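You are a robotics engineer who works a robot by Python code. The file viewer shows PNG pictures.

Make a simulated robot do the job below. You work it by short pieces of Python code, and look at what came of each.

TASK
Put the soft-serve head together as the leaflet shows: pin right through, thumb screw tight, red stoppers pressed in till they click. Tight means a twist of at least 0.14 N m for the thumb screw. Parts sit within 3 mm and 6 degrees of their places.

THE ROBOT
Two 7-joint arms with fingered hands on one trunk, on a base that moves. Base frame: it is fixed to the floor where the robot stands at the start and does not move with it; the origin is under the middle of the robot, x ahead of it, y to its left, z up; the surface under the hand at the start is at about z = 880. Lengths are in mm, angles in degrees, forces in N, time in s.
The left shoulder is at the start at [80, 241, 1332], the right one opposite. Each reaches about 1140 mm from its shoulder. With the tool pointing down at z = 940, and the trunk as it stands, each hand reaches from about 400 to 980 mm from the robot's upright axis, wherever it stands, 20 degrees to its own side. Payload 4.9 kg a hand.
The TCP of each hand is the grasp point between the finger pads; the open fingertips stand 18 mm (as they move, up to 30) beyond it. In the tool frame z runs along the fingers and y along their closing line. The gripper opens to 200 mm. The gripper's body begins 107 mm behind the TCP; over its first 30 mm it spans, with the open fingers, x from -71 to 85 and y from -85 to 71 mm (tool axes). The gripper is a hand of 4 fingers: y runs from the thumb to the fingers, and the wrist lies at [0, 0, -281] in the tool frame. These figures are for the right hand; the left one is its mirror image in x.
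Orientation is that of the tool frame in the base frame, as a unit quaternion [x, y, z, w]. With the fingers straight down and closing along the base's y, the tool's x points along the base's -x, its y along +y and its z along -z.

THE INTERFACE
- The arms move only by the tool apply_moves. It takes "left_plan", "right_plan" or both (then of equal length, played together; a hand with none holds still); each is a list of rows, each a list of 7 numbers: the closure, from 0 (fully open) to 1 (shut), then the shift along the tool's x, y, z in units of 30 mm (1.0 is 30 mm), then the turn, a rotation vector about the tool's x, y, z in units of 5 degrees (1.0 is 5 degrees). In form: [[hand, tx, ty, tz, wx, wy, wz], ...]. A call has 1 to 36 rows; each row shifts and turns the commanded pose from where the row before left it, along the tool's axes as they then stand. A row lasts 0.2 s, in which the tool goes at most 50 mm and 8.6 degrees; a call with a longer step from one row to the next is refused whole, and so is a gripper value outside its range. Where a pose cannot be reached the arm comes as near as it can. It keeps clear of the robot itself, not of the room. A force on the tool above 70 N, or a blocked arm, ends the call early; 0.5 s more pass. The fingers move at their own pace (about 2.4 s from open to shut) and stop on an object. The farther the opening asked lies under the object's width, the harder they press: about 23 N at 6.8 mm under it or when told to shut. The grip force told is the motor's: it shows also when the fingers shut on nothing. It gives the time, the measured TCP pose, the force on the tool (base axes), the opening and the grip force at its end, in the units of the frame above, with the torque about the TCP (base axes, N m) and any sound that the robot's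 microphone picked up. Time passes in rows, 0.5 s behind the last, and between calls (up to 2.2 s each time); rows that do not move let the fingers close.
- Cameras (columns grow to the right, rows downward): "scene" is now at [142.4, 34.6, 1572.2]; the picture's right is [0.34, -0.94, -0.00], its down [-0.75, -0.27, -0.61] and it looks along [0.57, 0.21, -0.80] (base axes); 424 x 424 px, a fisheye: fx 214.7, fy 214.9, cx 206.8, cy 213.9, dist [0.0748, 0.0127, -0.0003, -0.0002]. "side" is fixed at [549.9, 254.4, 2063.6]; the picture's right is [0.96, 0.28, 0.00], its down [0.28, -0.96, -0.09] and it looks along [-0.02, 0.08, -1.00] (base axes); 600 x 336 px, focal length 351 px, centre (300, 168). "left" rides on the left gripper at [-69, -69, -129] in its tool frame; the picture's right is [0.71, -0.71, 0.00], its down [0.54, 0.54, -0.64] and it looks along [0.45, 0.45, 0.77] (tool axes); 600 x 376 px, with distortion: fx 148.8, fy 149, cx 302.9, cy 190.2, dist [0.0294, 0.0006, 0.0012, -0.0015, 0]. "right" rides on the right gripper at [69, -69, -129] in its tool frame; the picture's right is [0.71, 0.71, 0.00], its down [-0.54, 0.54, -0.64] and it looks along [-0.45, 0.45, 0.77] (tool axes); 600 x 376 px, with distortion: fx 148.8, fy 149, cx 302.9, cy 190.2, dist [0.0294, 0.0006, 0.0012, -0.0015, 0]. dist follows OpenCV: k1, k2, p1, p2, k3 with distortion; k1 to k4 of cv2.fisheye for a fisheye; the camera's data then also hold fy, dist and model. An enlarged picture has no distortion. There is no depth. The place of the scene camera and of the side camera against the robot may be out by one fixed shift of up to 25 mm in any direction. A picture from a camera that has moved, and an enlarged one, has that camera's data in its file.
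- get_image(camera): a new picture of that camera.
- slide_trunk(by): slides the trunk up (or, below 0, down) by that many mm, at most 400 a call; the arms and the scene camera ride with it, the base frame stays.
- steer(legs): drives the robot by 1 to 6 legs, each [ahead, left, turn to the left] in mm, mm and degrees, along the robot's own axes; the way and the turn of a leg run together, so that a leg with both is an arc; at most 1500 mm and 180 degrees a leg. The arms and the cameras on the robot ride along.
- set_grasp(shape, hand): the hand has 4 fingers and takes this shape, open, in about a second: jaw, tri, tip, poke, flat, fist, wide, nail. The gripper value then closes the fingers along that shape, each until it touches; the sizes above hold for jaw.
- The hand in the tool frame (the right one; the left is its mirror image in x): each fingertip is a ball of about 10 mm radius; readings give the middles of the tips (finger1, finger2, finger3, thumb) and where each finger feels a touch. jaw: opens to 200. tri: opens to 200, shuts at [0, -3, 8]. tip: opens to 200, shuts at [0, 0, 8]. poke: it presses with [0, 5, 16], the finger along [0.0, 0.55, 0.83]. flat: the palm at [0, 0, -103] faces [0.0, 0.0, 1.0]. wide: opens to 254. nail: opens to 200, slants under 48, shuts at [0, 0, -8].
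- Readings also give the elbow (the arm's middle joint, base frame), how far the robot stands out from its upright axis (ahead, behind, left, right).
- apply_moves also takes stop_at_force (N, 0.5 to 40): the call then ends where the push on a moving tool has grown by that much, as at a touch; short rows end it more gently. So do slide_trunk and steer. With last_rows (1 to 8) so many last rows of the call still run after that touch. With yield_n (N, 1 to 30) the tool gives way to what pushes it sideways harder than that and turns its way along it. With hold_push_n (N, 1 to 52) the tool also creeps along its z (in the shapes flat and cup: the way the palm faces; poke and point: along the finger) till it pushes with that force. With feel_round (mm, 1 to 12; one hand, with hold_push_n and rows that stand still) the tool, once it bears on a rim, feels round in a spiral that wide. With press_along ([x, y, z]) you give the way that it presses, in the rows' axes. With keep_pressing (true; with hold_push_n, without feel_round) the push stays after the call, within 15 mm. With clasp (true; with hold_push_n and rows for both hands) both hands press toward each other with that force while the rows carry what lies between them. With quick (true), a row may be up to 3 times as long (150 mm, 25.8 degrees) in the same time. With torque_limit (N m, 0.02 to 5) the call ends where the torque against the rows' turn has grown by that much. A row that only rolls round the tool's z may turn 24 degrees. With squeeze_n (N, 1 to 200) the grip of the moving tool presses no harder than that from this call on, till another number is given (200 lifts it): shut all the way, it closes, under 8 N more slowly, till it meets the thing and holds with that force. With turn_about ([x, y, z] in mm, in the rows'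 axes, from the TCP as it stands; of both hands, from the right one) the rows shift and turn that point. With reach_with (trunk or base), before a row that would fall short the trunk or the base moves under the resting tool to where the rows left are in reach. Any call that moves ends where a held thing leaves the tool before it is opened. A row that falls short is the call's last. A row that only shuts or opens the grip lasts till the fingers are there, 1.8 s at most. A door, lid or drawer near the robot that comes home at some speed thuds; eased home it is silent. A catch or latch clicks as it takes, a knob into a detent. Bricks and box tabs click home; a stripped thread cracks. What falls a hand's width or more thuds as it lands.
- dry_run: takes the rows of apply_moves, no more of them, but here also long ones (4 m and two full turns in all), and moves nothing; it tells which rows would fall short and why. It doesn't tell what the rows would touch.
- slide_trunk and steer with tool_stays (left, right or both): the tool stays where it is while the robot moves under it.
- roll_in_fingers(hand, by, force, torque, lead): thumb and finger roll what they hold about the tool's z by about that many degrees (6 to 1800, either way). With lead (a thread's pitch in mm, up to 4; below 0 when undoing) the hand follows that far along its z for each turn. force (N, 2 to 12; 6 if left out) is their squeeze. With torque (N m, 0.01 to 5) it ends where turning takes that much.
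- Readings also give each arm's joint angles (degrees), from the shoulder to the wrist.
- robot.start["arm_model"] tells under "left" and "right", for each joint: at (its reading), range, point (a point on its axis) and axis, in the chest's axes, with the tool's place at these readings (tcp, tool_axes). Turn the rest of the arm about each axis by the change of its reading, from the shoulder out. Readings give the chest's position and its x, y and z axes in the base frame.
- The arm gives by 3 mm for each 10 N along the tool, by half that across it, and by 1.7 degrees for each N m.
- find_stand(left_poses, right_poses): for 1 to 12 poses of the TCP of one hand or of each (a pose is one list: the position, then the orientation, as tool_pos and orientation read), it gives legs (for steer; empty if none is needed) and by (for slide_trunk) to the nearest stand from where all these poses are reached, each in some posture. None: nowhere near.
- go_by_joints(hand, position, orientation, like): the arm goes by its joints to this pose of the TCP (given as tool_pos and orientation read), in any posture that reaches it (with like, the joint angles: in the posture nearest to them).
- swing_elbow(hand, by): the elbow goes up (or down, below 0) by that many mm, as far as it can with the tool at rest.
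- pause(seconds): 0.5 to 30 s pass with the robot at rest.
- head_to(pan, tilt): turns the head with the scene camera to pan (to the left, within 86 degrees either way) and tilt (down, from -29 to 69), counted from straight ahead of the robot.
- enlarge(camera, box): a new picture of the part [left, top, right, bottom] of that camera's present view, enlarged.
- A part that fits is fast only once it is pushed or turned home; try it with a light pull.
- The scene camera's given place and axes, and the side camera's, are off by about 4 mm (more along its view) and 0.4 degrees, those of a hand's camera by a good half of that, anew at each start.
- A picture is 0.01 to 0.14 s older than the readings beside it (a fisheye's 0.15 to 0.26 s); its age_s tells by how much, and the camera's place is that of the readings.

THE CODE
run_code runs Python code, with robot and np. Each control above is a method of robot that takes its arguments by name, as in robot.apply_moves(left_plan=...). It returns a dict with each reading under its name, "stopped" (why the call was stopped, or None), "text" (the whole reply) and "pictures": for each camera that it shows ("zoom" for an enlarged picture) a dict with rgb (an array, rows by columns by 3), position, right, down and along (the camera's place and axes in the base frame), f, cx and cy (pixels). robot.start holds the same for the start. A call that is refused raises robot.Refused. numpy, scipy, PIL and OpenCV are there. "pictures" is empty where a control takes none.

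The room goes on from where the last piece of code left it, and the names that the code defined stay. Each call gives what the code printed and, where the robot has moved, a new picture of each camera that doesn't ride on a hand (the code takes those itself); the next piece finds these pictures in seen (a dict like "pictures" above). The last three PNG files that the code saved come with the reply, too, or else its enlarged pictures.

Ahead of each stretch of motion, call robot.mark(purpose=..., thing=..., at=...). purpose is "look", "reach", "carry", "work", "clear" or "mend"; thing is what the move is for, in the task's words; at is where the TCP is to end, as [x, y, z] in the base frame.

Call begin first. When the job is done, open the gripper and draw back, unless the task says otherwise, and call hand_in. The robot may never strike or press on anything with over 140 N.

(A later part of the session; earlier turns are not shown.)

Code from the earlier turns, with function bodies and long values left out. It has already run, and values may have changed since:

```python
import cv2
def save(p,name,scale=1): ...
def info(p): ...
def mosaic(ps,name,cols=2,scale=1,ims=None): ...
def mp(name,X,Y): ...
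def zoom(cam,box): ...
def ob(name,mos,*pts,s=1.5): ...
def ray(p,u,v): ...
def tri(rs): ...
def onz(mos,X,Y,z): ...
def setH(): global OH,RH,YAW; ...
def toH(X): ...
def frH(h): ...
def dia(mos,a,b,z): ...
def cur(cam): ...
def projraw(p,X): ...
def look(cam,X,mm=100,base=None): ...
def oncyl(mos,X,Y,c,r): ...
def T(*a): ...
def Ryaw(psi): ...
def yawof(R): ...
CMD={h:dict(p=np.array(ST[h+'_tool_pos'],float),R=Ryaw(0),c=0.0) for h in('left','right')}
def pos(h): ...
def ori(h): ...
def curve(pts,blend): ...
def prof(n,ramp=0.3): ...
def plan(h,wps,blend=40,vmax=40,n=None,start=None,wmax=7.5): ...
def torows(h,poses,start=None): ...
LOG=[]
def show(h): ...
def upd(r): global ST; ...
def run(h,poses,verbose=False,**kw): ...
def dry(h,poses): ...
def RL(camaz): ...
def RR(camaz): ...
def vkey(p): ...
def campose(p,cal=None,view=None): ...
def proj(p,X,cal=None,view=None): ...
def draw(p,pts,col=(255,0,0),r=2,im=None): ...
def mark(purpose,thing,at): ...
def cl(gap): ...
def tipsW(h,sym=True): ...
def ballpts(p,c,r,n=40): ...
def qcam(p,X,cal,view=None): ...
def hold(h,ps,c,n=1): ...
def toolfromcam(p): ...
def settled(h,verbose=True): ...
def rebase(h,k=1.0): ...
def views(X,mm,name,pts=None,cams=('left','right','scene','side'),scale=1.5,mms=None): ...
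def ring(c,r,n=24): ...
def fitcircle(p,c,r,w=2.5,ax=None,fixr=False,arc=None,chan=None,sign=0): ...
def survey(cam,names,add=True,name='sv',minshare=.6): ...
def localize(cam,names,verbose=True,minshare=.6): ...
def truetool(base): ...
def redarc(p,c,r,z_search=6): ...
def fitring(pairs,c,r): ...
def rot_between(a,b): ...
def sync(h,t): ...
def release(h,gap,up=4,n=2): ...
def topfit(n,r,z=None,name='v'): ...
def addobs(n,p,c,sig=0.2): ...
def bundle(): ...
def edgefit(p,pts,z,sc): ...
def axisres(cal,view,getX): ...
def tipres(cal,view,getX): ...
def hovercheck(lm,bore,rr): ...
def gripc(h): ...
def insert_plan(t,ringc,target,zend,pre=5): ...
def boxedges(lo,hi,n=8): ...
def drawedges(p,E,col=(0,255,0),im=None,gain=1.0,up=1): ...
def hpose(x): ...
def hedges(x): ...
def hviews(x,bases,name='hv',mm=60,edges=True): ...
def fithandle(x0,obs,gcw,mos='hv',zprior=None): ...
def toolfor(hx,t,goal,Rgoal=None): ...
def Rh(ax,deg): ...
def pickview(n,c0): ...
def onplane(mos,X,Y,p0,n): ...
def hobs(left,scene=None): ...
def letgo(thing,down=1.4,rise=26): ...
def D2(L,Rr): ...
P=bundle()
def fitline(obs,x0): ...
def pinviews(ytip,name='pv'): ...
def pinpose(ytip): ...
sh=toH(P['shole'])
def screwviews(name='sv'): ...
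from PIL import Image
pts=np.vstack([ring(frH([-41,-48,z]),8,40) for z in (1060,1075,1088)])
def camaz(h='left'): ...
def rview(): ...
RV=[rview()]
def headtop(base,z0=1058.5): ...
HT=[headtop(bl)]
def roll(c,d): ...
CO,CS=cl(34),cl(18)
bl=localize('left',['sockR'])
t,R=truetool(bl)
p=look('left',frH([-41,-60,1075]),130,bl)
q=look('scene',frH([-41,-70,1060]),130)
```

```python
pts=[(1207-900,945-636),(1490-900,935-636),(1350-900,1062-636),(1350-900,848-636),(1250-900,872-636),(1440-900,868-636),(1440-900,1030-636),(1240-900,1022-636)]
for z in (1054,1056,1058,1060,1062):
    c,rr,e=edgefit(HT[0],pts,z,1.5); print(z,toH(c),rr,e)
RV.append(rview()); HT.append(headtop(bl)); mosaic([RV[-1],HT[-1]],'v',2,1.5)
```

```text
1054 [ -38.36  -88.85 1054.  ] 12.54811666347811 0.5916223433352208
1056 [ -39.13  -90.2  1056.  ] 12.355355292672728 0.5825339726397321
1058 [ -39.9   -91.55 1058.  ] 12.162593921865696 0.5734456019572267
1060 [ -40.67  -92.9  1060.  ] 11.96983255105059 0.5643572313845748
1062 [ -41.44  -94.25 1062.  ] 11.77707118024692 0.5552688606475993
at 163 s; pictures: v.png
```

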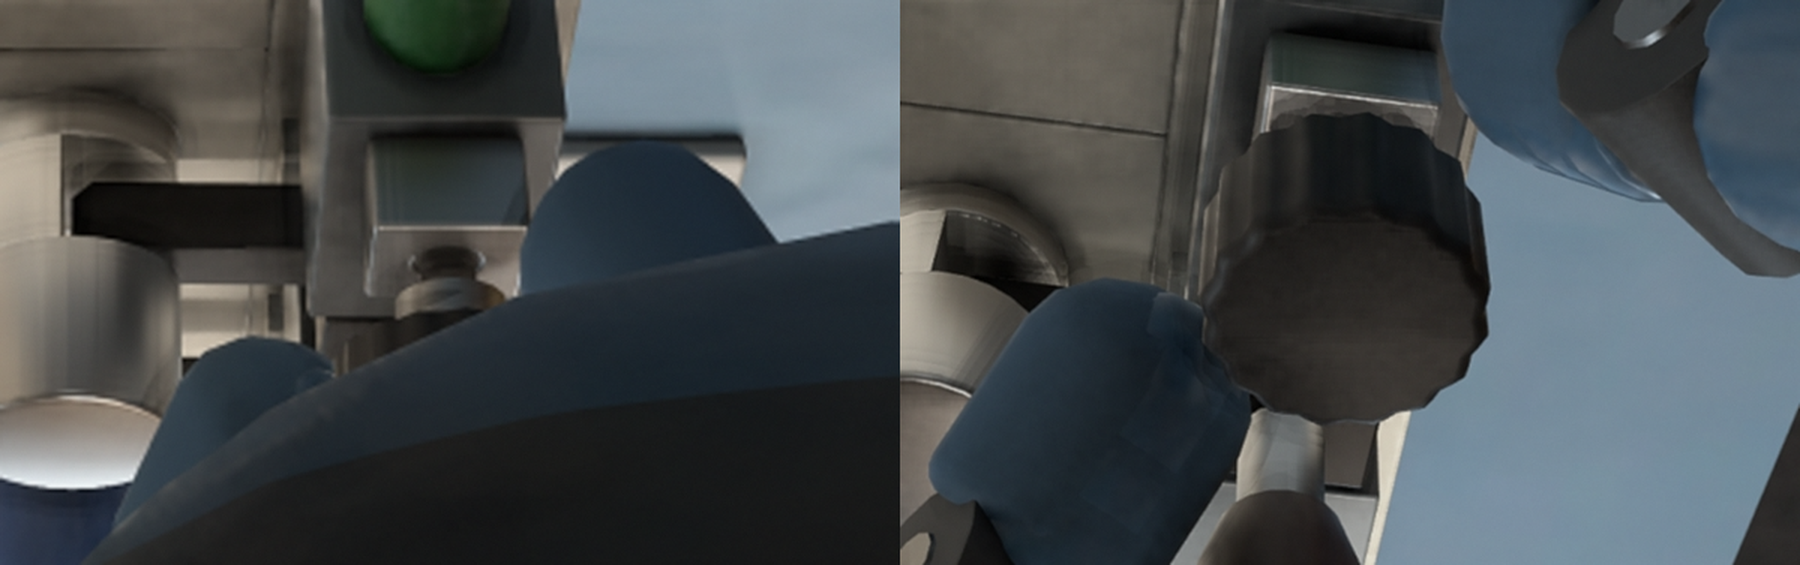

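```python
def shiftrow(h,dH,c): 
    d=ori(h).T@(RH@np.array(dH,float))/30; return [float(c),*map(float,d),0,0,0]
def stroke(back=True,A=37.5):
    s=[roll(CS,0),roll(CS,A*.38),roll(CS,A*.42),roll(CS,A*.2),roll(CO,0)]
    return s+([roll(CO,-A*.55),roll(CO,-A*.45)] if back else [])
def after(name='v'):
    global bl,t
    CMD['left'].update(p=pos('left'),R=RL(camaz())); show('left'); print('camaz',camaz())
    bl=localize('left',['sockR']); t,R=truetool(bl); print('tool',toH(t))
    RV.append(rview()); HT.append(headtop(bl)); mosaic([RV[1],HT[1],RV[-1],HT[-1]],name,2,1.5)
rows=[shiftrow('left',[-0.2,0.9,4],CO)]+stroke()*3
mark('work','thumb screw',pos('left')+[0,0,4])
r=upd(robot.apply_moves(left_plan=rows,squeeze_n=8,torque_limit=0.12)); print(r['text']); after()
```

```text
clock: 173.3
left_tool_pos: [528.1, 192.3, 1056.8]
left_orientation: [0.343, 0.939, 0.001, -0.002]
left_force: [-0.3, 0.3, -0.3]
left_torque: [-0.01, 0.03, -0.04]
left_finger_gap: 33.5
left_grip_force: 0.0
left_shape: tip
left_fingertips: [[-143.4, 0.0, -10.4], [0.0, 26.1, 7.9], [145.9, 0.0, -12.4], [0.8, -26.2, 8.7]]
left_joint angles: [-67.5, 83.4, 84.5, 131.8, -88.1, -97.9, -13.8]
left_elbow: [287.4, -153.6, 1286.8]
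right_tool_pos: [547.9, -115.9, 1086.1]
right_orientation: [-0.354, 0.935, -0.001, -0.002]
right_force: [-0.2, -0.1, -0.8]
right_torque: [0.03, 0.01, 0.01]
right_finger_gap: 61.2
right_grip_force: 0.1
right_shape: jaw
right_fingertips: [[40.7, 0.4, 8.9], [0.4, 39.4, 7.9], [-38.7, 0.0, 7.9], [0.2, -39.9, 8.3]]
right_joint angles: [43.2, 91.5, -84.9, 126.2, 93.2, -93.4, -48.5]
right_elbow: [433.7, -515.6, 1345.2]
left joints allow a turn about the tool's z of: [160.0, -180.0]
trunk travel left (down, up): [-350.0, 490.0]
robot x, y, heading: [-2.5, 0.1, 0.2]
stands out: [654.0, 299.0, 341.0, 593.0]
chest position: [23.1, -1.7, 1334.7]
chest axes: [[0.9999, 0.0, -0.0172], [0.0, 1.0, 0.0016], [0.0172, -0.0016, 0.9999]]
head pan, tilt: [20.0, 51.8]
left t 173.3 posH [ -38.47  -93.53 1056.8 ] meas-cmd [0. 0. 0.] yawH -36.70 zaxisH(deg) [-0.19  0.18] F_H [-0.32  0.28 -0.3 ] T_H [-0.01  0.03 -0.04] gap 33.5 grip 0.0
   tips [[-143.4, 0.0, -10.4], [0.0, 26.1, 7.9], [145.9, 0.0, -12.4], [0.8, -26.2, 8.7]] j [-67.5, 83.4, 84.5, 131.8, -88.1, -97.9, -13.8] stopped None {}
camaz 278.29818904384035
left view fix [-0.39 -0.56 -0.27  0.16 -0.13  0.04] on [('sockR', [-0.9, 1.3])] res 0.2
tool [ -40.13  -93.02 1057.91]
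at 173 s; pictures: scene, side, v.png
```

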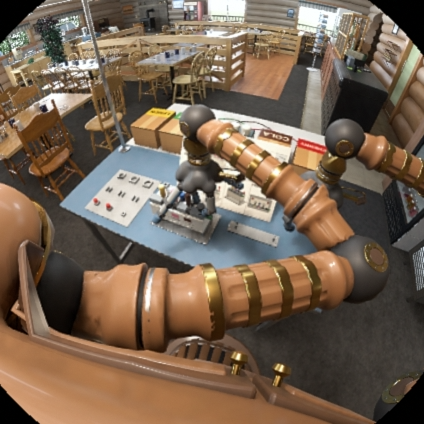

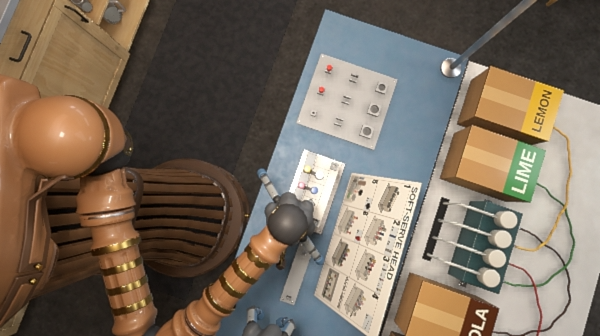

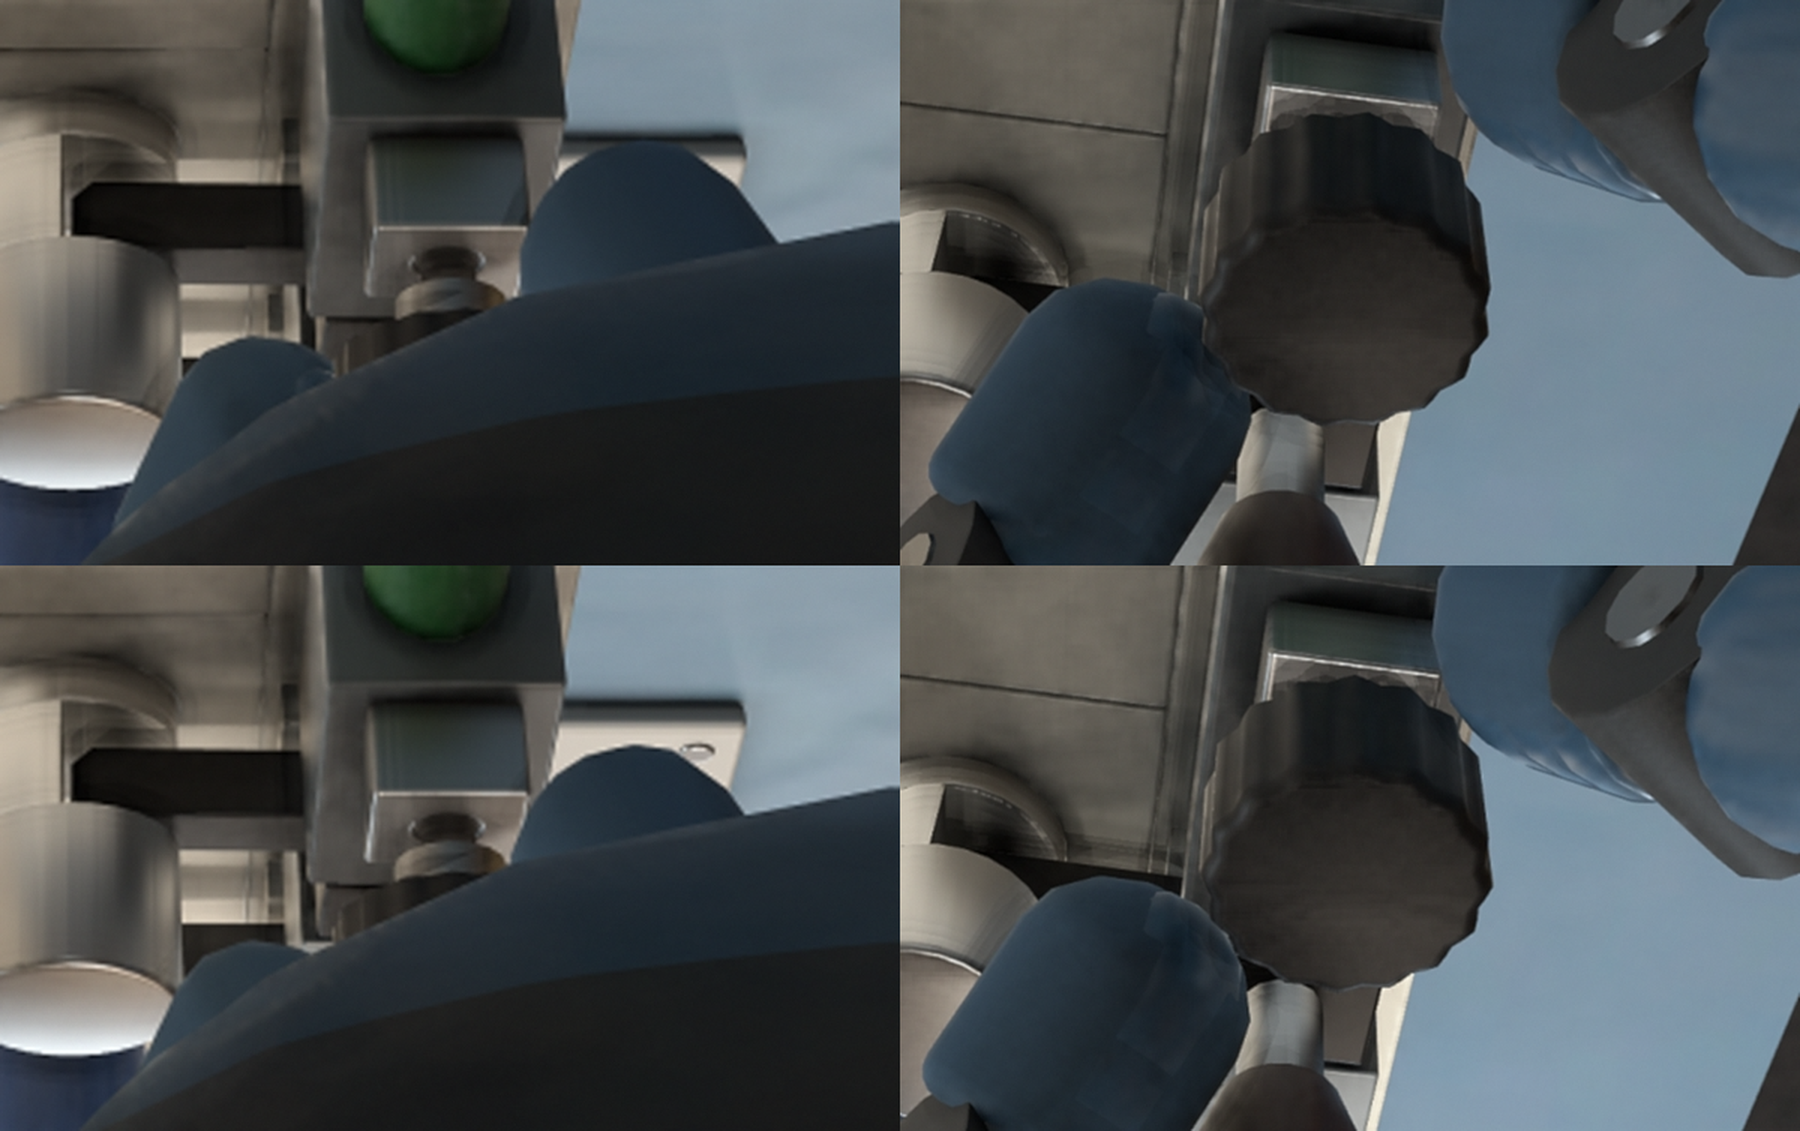

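```python
from scipy.ndimage import map_coordinates, gaussian_filter1d
def collarprof(p,dx=(-2.5,2.5),r=5.8):
    g=np.asarray(p['rgb']).astype(float).mean(2)
    zs=np.arange(1030,1050,0.05); out=[]
    for x in np.linspace(dx[0],dx[1],11):
        X=np.array([frH([sh[0]+x,sh[1]-np.sqrt(r*r-x*x),z]) for z in zs]); uv=proj(p,X)
        out.append(map_coordinates(g,[uv[:,1],uv[:,0]],order=1))
    return zs,np.mean(out,0)
def edges(p):
    zs,g=collarprof(p); d=np.gradient(gaussian_filter1d(g,3),zs)
    k=[i for i in range(2,len(zs)-2) if abs(d[i])>18 and abs(d[i])>=abs(d[i-1]) and abs(d[i])>abs(d[i+1])]
    return [(round(zs[i],2),int(d[i])) for i in k]
for p in RV: print(edges(p))
ims=[cv2.resize(np.asarray(p['rgb'])[120:240,220:380].astype(np.uint8),None,fx=5,fy=5,interpolation=cv2.INTER_CUBIC) for p in RV]
Image.fromarray(np.hstack(ims[-2:])).save('c.png')
```

```text
[(np.float64(1035.35), 105), (np.float64(1035.95), -98), (np.float64(1037.85), -37), (np.float64(1041.25), 56), (np.float64(1042.3), -25), (np.float64(1044.45), -67)]
[(np.float64(1035.35), 95), (np.float64(1035.9), -103), (np.float64(1037.7), -46), (np.float64(1040.05), 19), (np.float64(1040.85), 36), (np.float64(1042.1), -21), (np.float64(1044.1), -55)]
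[(np.float64(1035.35), 125), (np.float64(1035.9), -129), (np.float64(1037.75), -48), (np.float64(1040.6), 44), (np.float64(1041.9), -21), (np.float64(1043.85), -71)]
at 173 s; pictures: c.png
```

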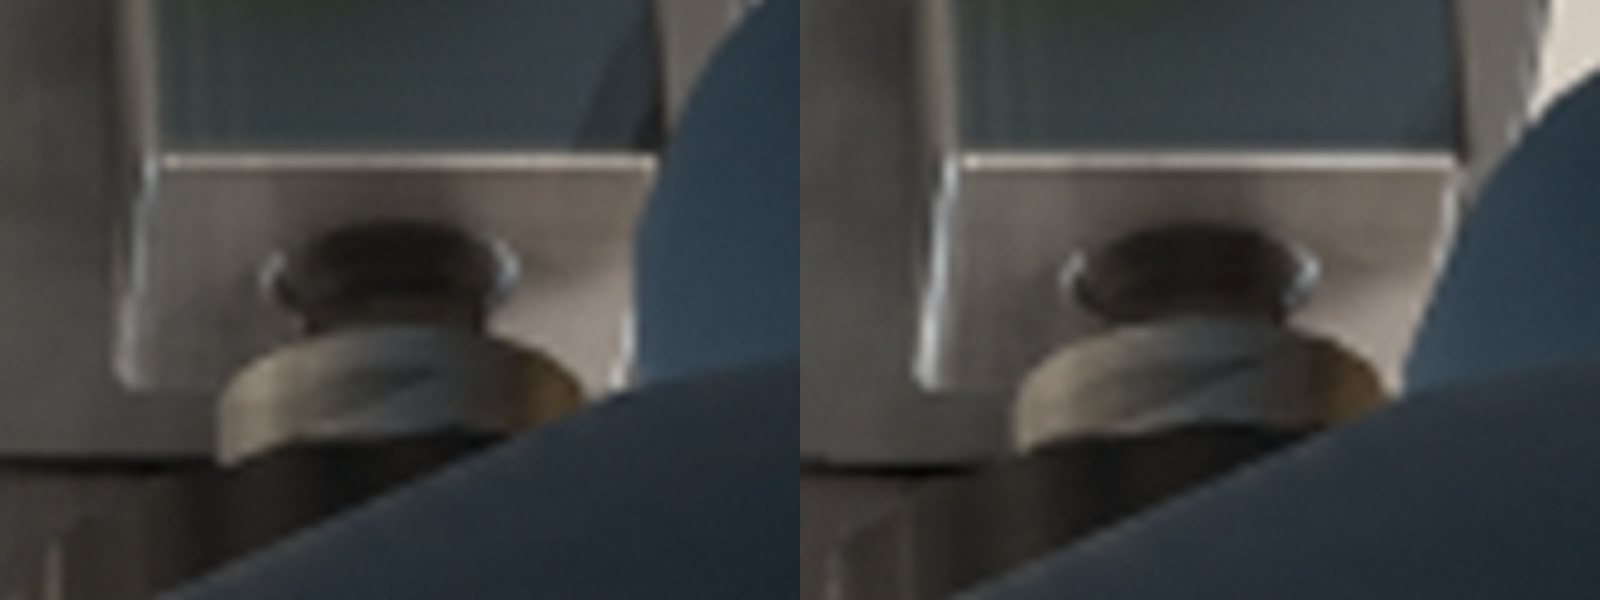

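```python
def fstroke():
    return [roll(CS,.5),roll(CS,3),roll(CS,16),roll(CS,15),roll(CS,5),roll(CO,-.5),roll(CO,-21),roll(CO,-18)]
r=upd(robot.apply_moves(left_plan=fstroke()*4,squeeze_n=8,torque_limit=0.12)); after(); print(edges(RV[-1]))
```

```text
left t 180.1 posH [ -41.22  -92.8  1058.2 ] meas-cmd [0. 0. 0.] yawH -36.55 zaxisH(deg) [0.1  0.33] F_H [0.28 0.32 0.3 ] T_H [ 0.   -0.01  0.  ] gap 33.6 grip 0.0
   tips [[-138.4, 0.4, -6.8], [0.7, 23.8, 7.8], [138.7, 0.5, -7.0], [-0.5, -25.2, 7.4]] j [-67.6, 83.3, 84.8, 132.2, -87.6, -97.7, -14.0] stopped None {}
camaz 278.4453670390941
left view fix [ 0.66 -0.37  0.17  0.09  0.19  0.07] on [('sockR', [1.6, 1.0])] res 0.2
tool [ -40.13  -92.6  1058.11]
[(np.float64(1035.55), 63), (np.float64(1036.15), -70), (np.float64(1037.85), -65), (np.float64(1040.4), 64), (np.float64(1041.55), -25), (np.float64(1043.7), -57), (np.float64(1046.0), 18)]
at 180 s; pictures: scene, side, v.png
```

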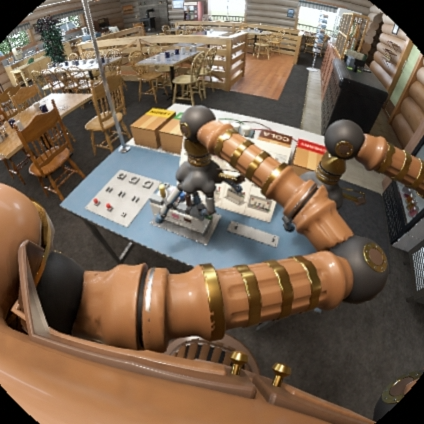

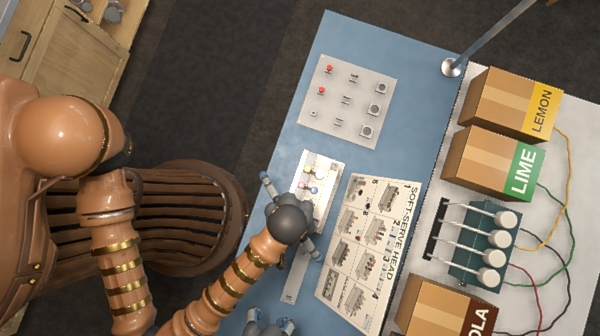

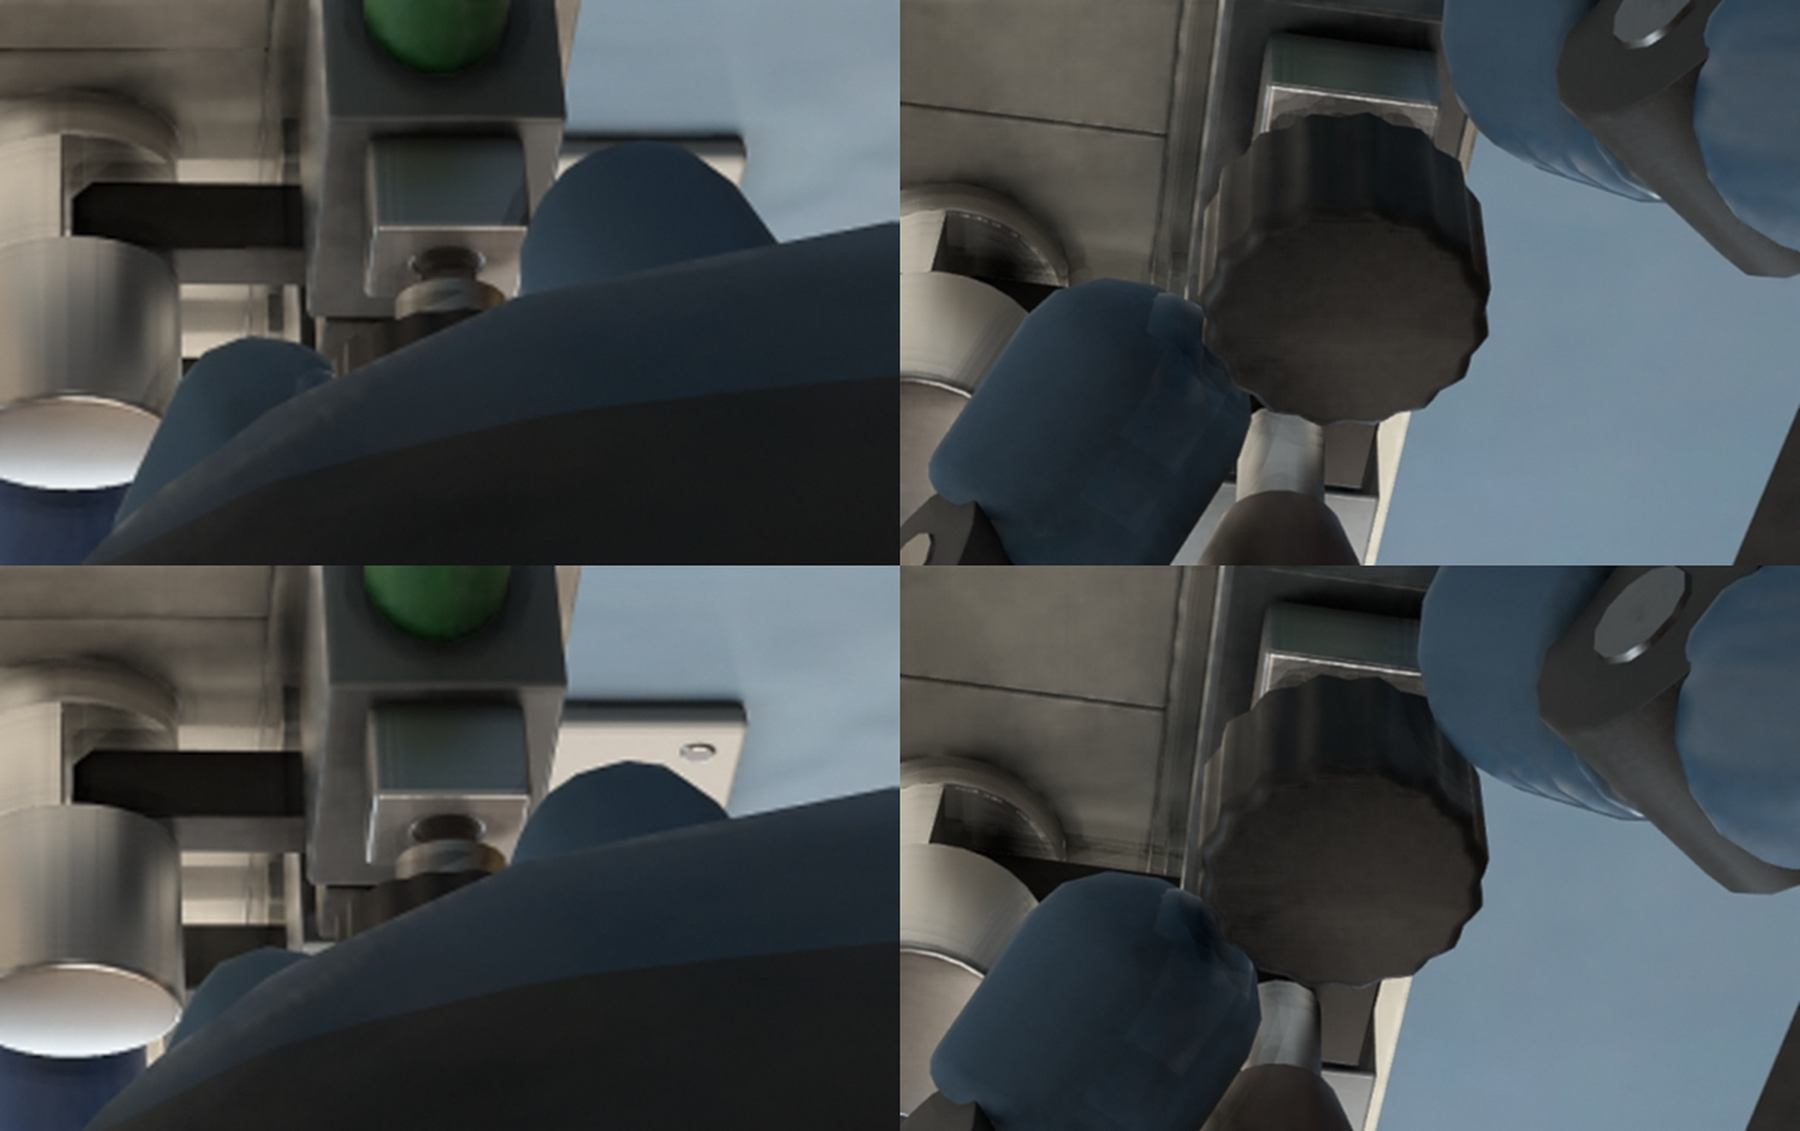

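```python
def gapnow():
    e=edges(rview()); b=[z for z,s in e if 1034.5<z<1036.8 and s>0]; return [(round(float(z-b[0]),2),s) for z,s in e] if b else e
for k in range(3):
    r=upd(robot.apply_moves(left_plan=fstroke()*4,squeeze_n=8,torque_limit=0.12))
    print(k,r['clock'],r['stopped'],toH(pos('left')),round(camaz(),1),r['left_force'],r['left_torque'],r['left_fingertips'],gapnow(),{k:v for k,v in r.items() if 'sound' in k})
    if r['stopped']: break
after()
```

```text
0 187.0 None [ -40.81  -91.27 1058.7 ] 278.4 [-0.4, 0.1, -1.2] [-0.02, 0.01, 0.0] [[-142.9, -0.6, -10.5], [-0.2, 24.4, 8.0], [138.7, 0.5, -7.0], [-1.2, -25.4, 8.0]] [(0.0, 72), (0.6, -62), (2.4, -50), (4.7, 50), (5.85, -21), (7.85, -47)] {}
1 193.9 None [ -40.64  -90.76 1058.2 ] 278.3 [0.7, -0.3, 0.6] [0.0, -0.01, 0.0] [[-138.3, -0.4, -7.4], [0.5, 25.2, 7.1], [131.8, 0.0, -2.2], [0.5, -26.7, 8.7]] [(0.0, 134), (0.55, -122), (1.45, -21), (2.45, -59), (4.35, 55), (5.55, -27), (7.5, -48)] {}
2 200.8 None [ -40.86  -91.98 1058.5 ] 278.4 [0.7, -0.3, 0.2] [-0.02, 0.03, 0.01] [[-136.0, -0.6, -5.2], [-0.3, 24.5, 6.9], [141.6, -0.5, -9.7], [0.8, -24.9, 6.5]] [(0.0, 114), (0.55, -95), (2.4, -57), (4.05, 48), (5.2, -27), (7.15, -45)] {}
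left t 200.8 posH [ -40.86  -91.98 1058.5 ] meas-cmd [0. 0. 0.] yawH -36.55 zaxisH(deg) [-0.48  0.38] F_H [ 0.72 -0.26  0.2 ] T_H [-0.02  0.03  0.01] gap 34.4 grip 0.0
   tips [[-136.0, -0.6, -5.2], [-0.3, 24.5, 6.9], [141.6, -0.5, -9.7], [0.8, -24.9, 6.5]] j [-67.5, 83.2, 84.6, 131.9, -88.1, -98.0, -13.9] stopped None {}
camaz 278.44514063318354
left view fix [-0.46 -0.45 -0.27  0.13 -0.15  0.02] on [('sockR', [-1.0, 1.0])] res 0.2
tool [ -40.7   -92.25 1057.4 ]
at 201 s; pictures: scene, side, v.png
```

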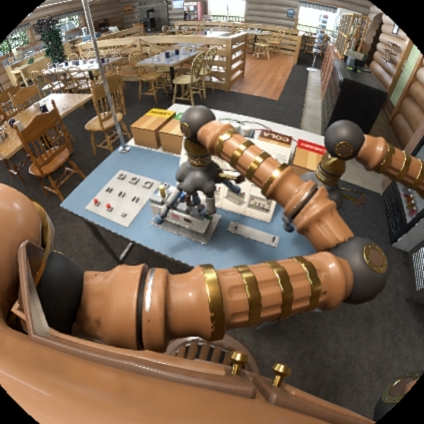

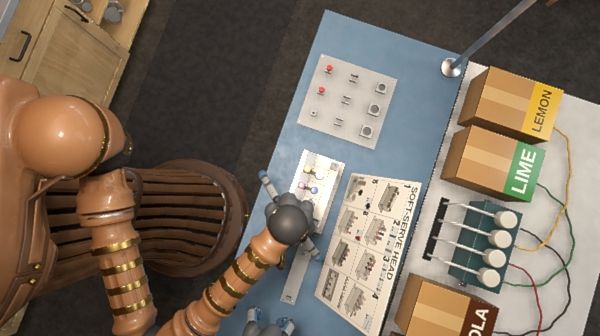

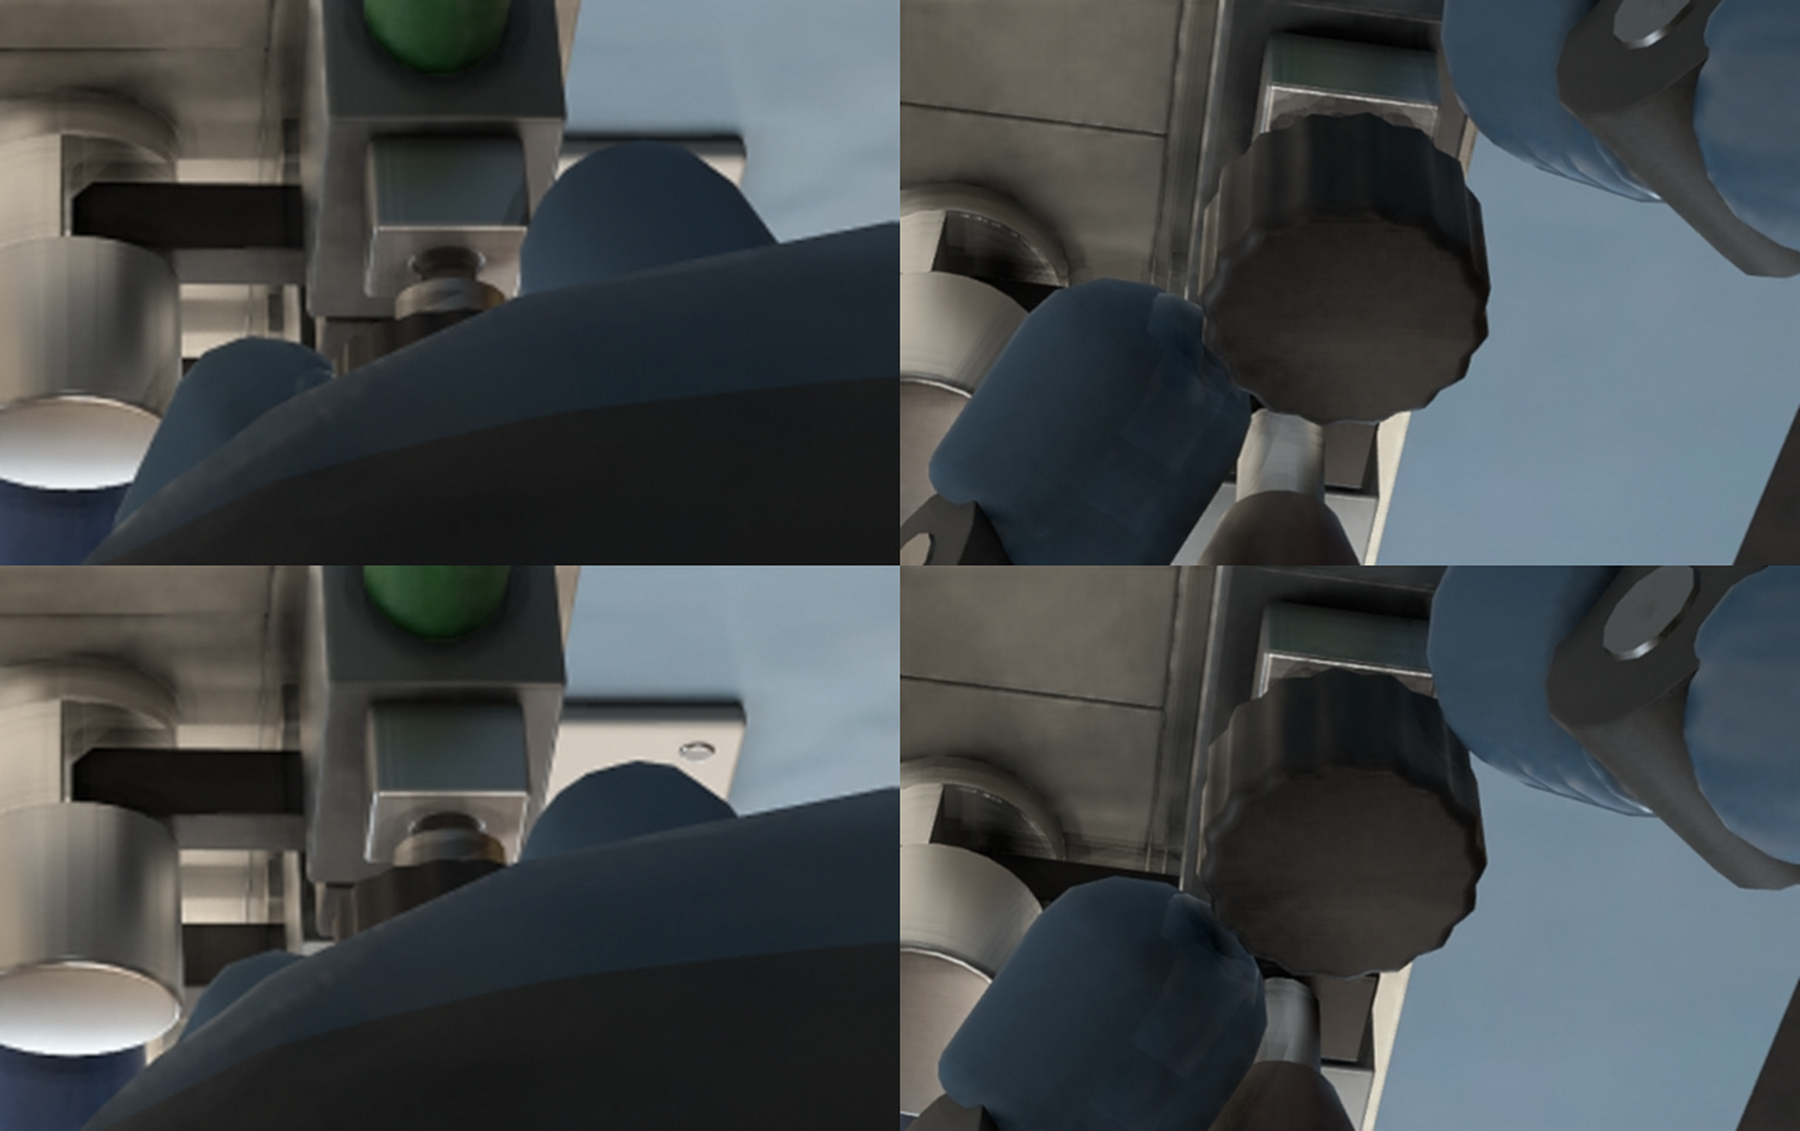

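```python
for k in range(4):
    r=upd(robot.apply_moves(left_plan=fstroke()*4,squeeze_n=8,torque_limit=0.12))
    print(k,r['clock'],r['stopped'],toH(pos('left')),round(camaz(),1),r['left_force'],r['left_torque'],r['left_fingertips'],gapnow(),{k:v for k,v in r.items() if 'sound' in k})
    if r['stopped']: break
after()
```

```text
0 207.7 None [ -41.19  -91.59 1058.7 ] 278.7 [0.5, -0.3, -0.4] [-0.01, 0.03, -0.01] [[-140.1, 0.0, -8.8], [1.0, 24.9, 6.9], [140.8, 0.1, -9.3], [0.8, -24.9, 6.5]] [(0.0, 56), (0.6, -49), (1.55, -19), (2.35, -48), (3.65, 45), (4.8, -23), (6.8, -40)] {}
1 214.6 None [ -40.64  -90.76 1059.3 ] 278.4 [-0.6, 0.0, 0.0] [0.0, 0.0, -0.02] [[-137.0, 0.4, -5.3], [1.0, 24.9, 6.9], [142.1, 0.3, -10.3], [-0.2, -25.4, 7.0]] [(0.0, 117), (0.55, -109), (1.5, -26), (2.5, -43), (3.5, 39), (4.6, -29), (6.5, -41)] {}
2 221.5 None [ -40.22  -91.04 1058.8 ] 278.3 [0.7, 0.1, -0.6] [-0.02, 0.0, 0.02] [[-139.0, 0.3, -8.3], [1.6, 23.7, 6.8], [130.3, 0.2, -1.2], [-0.6, -24.5, 7.9]] [(0.0, 73), (0.6, -68), (1.3, -23), (2.45, -40), (3.2, 24), (6.2, -38)] {}
3 228.4 None [ -39.83  -90.91 1057.2 ] 278.7 [-0.6, -0.3, -0.6] [-0.02, 0.01, 0.03] [[-140.8, 1.1, -9.2], [-0.4, 24.6, 7.9], [141.3, 0.4, -8.7], [0.1, -25.2, 6.6]] [(0.0, 96), (0.6, -108), (1.3, -19), (2.5, -28), (5.9, -40)] {}
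left t 228.4 posH [ -39.83  -90.91 1057.2 ] meas-cmd [0. 0. 0.] yawH -36.34 zaxisH(deg) [-0.41  0.24] F_H [-0.58 -0.34 -0.6 ] T_H [-0.02  0.01  0.03] gap 33.6 grip 0.0
   tips [[-140.8, 1.1, -9.2], [-0.4, 24.6, 7.9], [141.3, 0.4, -8.7], [0.1, -25.2, 6.6]] j [-67.5, 83.6, 84.2, 131.8, -88.5, -98.0, -13.7] stopped None {}
camaz 278.66029595096876
left view fix [ 0.48 -0.42  0.09  0.11  0.14  0.07] on [('sockR', [1.1, 1.1])] res 0.2
tool [ -40.17  -92.86 1058.58]
at 228 s; pictures: scene, side, v.png
```

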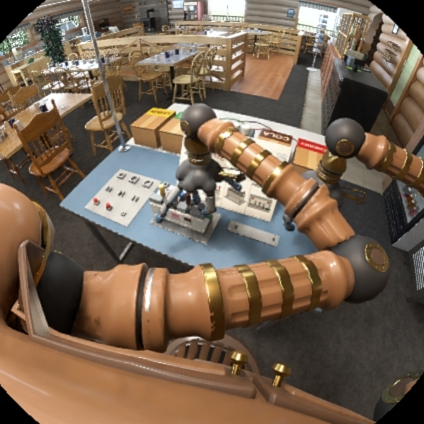

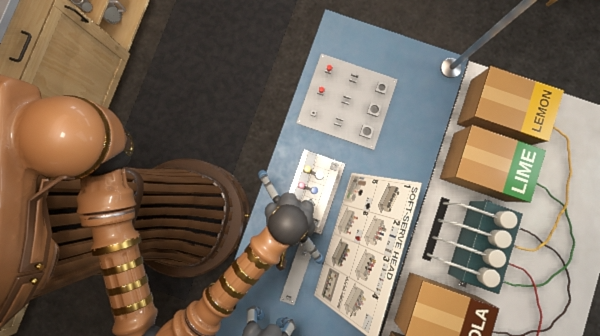

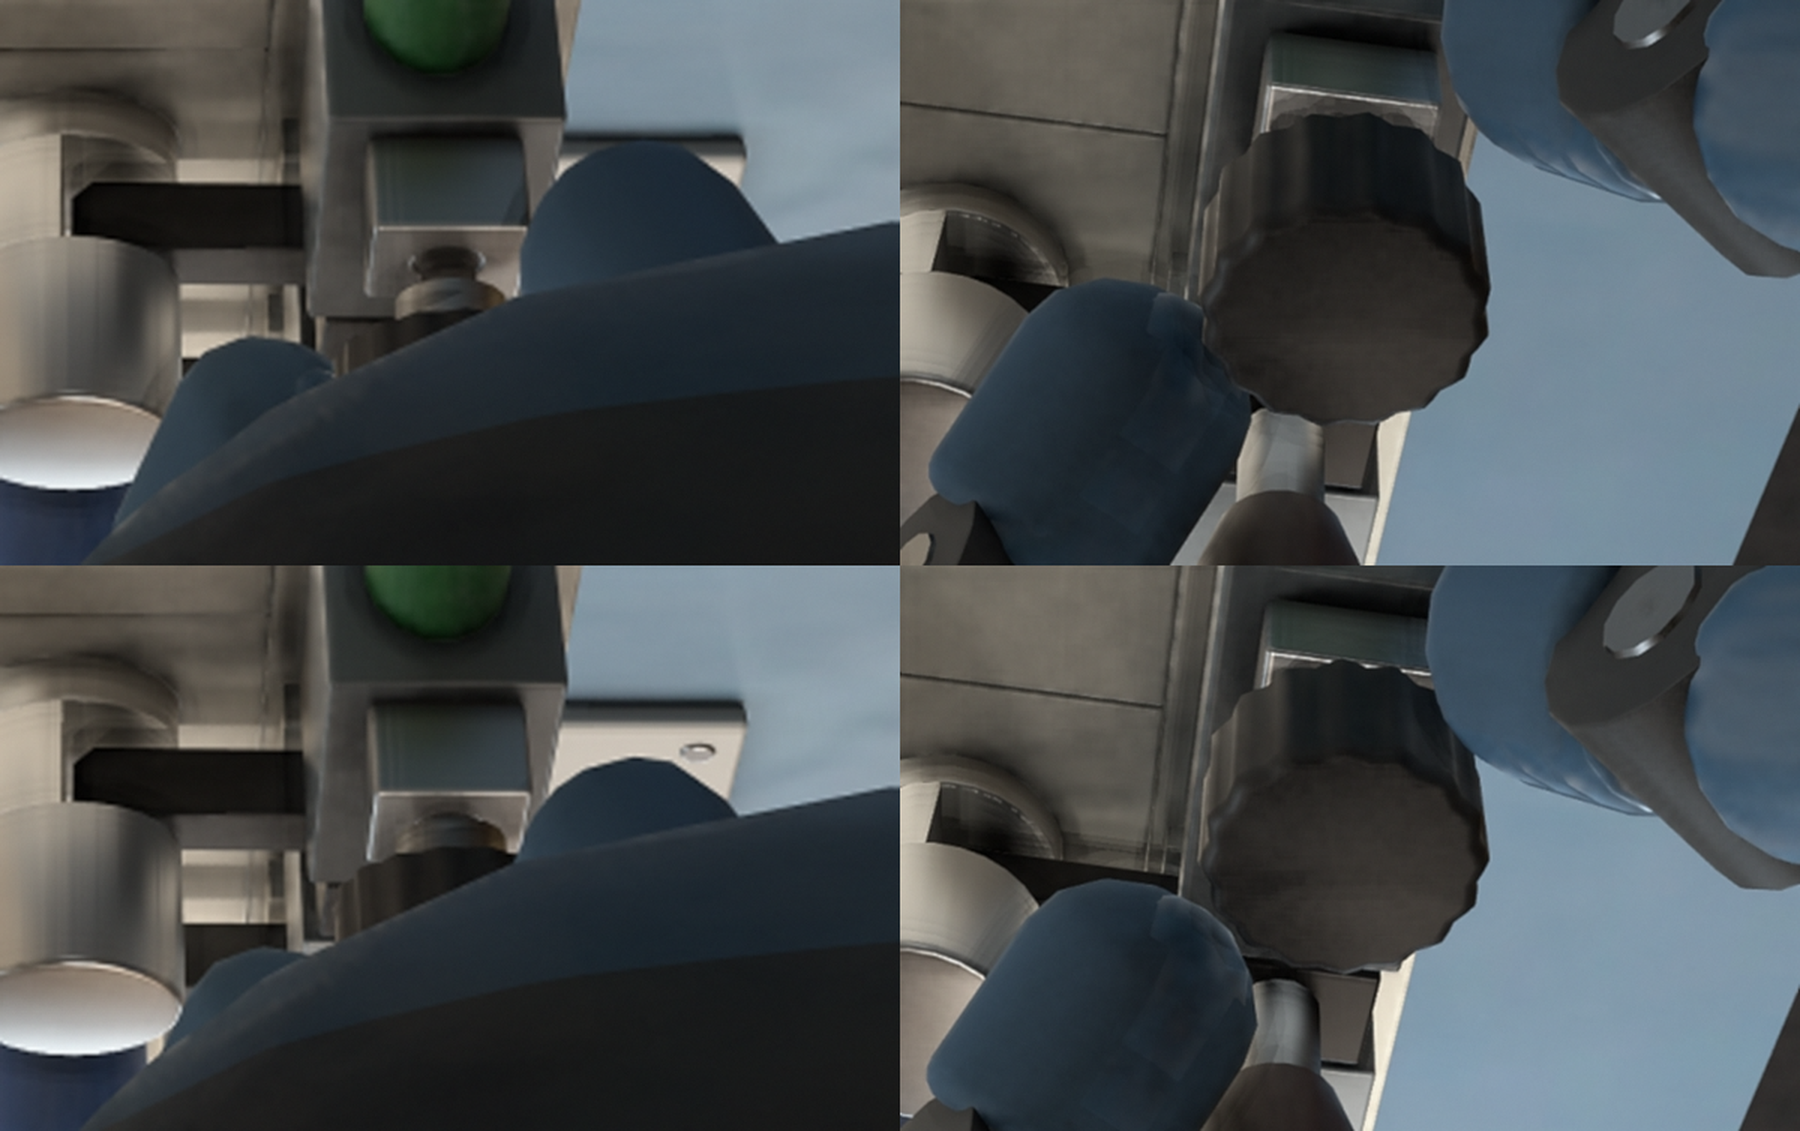

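```python
last=5.9
for k in range(4):
    rows=([shiftrow('left',[-0.4,0,-1.8],CO)] if k==0 else [])+fstroke()*4
    r=upd(robot.apply_moves(left_plan=rows,squeeze_n=8,torque_limit=0.12)); g=gapnow()
    print(k,r['clock'],r['stopped'],toH(pos('left')),round(camaz(),1),r['left_force'],r['left_torque'],r['left_fingertips'],g,{k:v for k,v in r.items() if 'sound' in k})
    e=[z for z,s in g if 3.8<z<6.5 and s<-25]
    if r['stopped'] or not e or e[-1]>last-0.12: break
    last=e[-1]
after()
```

```text
0 235.6 None [ -41.38  -91.81 1055.1 ] 278.3 [-0.9, -0.6, 0.1] [0.02, -0.02, 0.01] [[-137.9, 0.0, -5.1], [1.7, 25.4, 8.3], [139.9, 0.7, -7.1], [-0.3, -25.5, 6.6]] [(0.0, 125), (0.6, -147), (1.3, -20), (2.55, -35), (5.6, -34), (10.85, 18)] {}
1 242.5 None [ -42.21  -92.86 1056.3 ] 278.6 [0.1, -0.4, -0.4] [0.03, -0.01, 0.0] [[-139.6, 0.2, -7.0], [2.0, 24.5, 7.5], [137.8, -0.7, -6.6], [-0.3, -25.5, 6.6]] [(0.0, 57), (0.6, -107), (2.1, -21), (5.2, -30)] {}
2 249.4 None [ -41.15  -92.19 1056.9 ] 278.6 [0.7, 0.4, 0.4] [-0.03, 0.04, 0.0] [[-143.9, -0.7, -10.3], [0.9, 24.4, 8.4], [142.5, 0.0, -9.8], [0.0, -26.0, 7.6]] [(0.0, 57), (0.55, -105), (1.85, -18), (4.9, -31)] {}
3 256.3 None [ -42.05  -90.64 1056.5 ] 278.6 [-0.3, 1.0, -0.1] [-0.03, 0.01, 0.04] [[-139.1, -0.3, -6.7], [1.1, 23.7, 7.5], [140.8, 0.2, -9.1], [0.0, -24.2, 7.2]] [(0.0, 140), (0.55, -177), (1.7, -19), (4.85, -28)] {}
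left t 256.3 posH [ -42.05  -90.64 1056.5 ] meas-cmd [0. 0. 0.] yawH -36.45 zaxisH(deg) [-0.23  0.43] F_H [-0.36  0.98 -0.1 ] T_H [-0.03  0.01  0.04] gap 34.2 grip 0.1
   tips [[-139.1, -0.3, -6.7], [1.1, 23.7, 7.5], [140.8, 0.2, -9.1], [0.0, -24.2, 7.2]] j [-67.6, 83.6, 85.0, 132.1, -88.0, -97.4, -13.9] stopped None {}
camaz 278.55351954315654
left view fix [-0.13 -0.17 -0.09  0.05 -0.04  0.01] on [('sockR', [-0.3, 0.4])] res 0.1
tool [ -41.25  -91.86 1055.32]
at 256 s; pictures: scene, side, v.png
```

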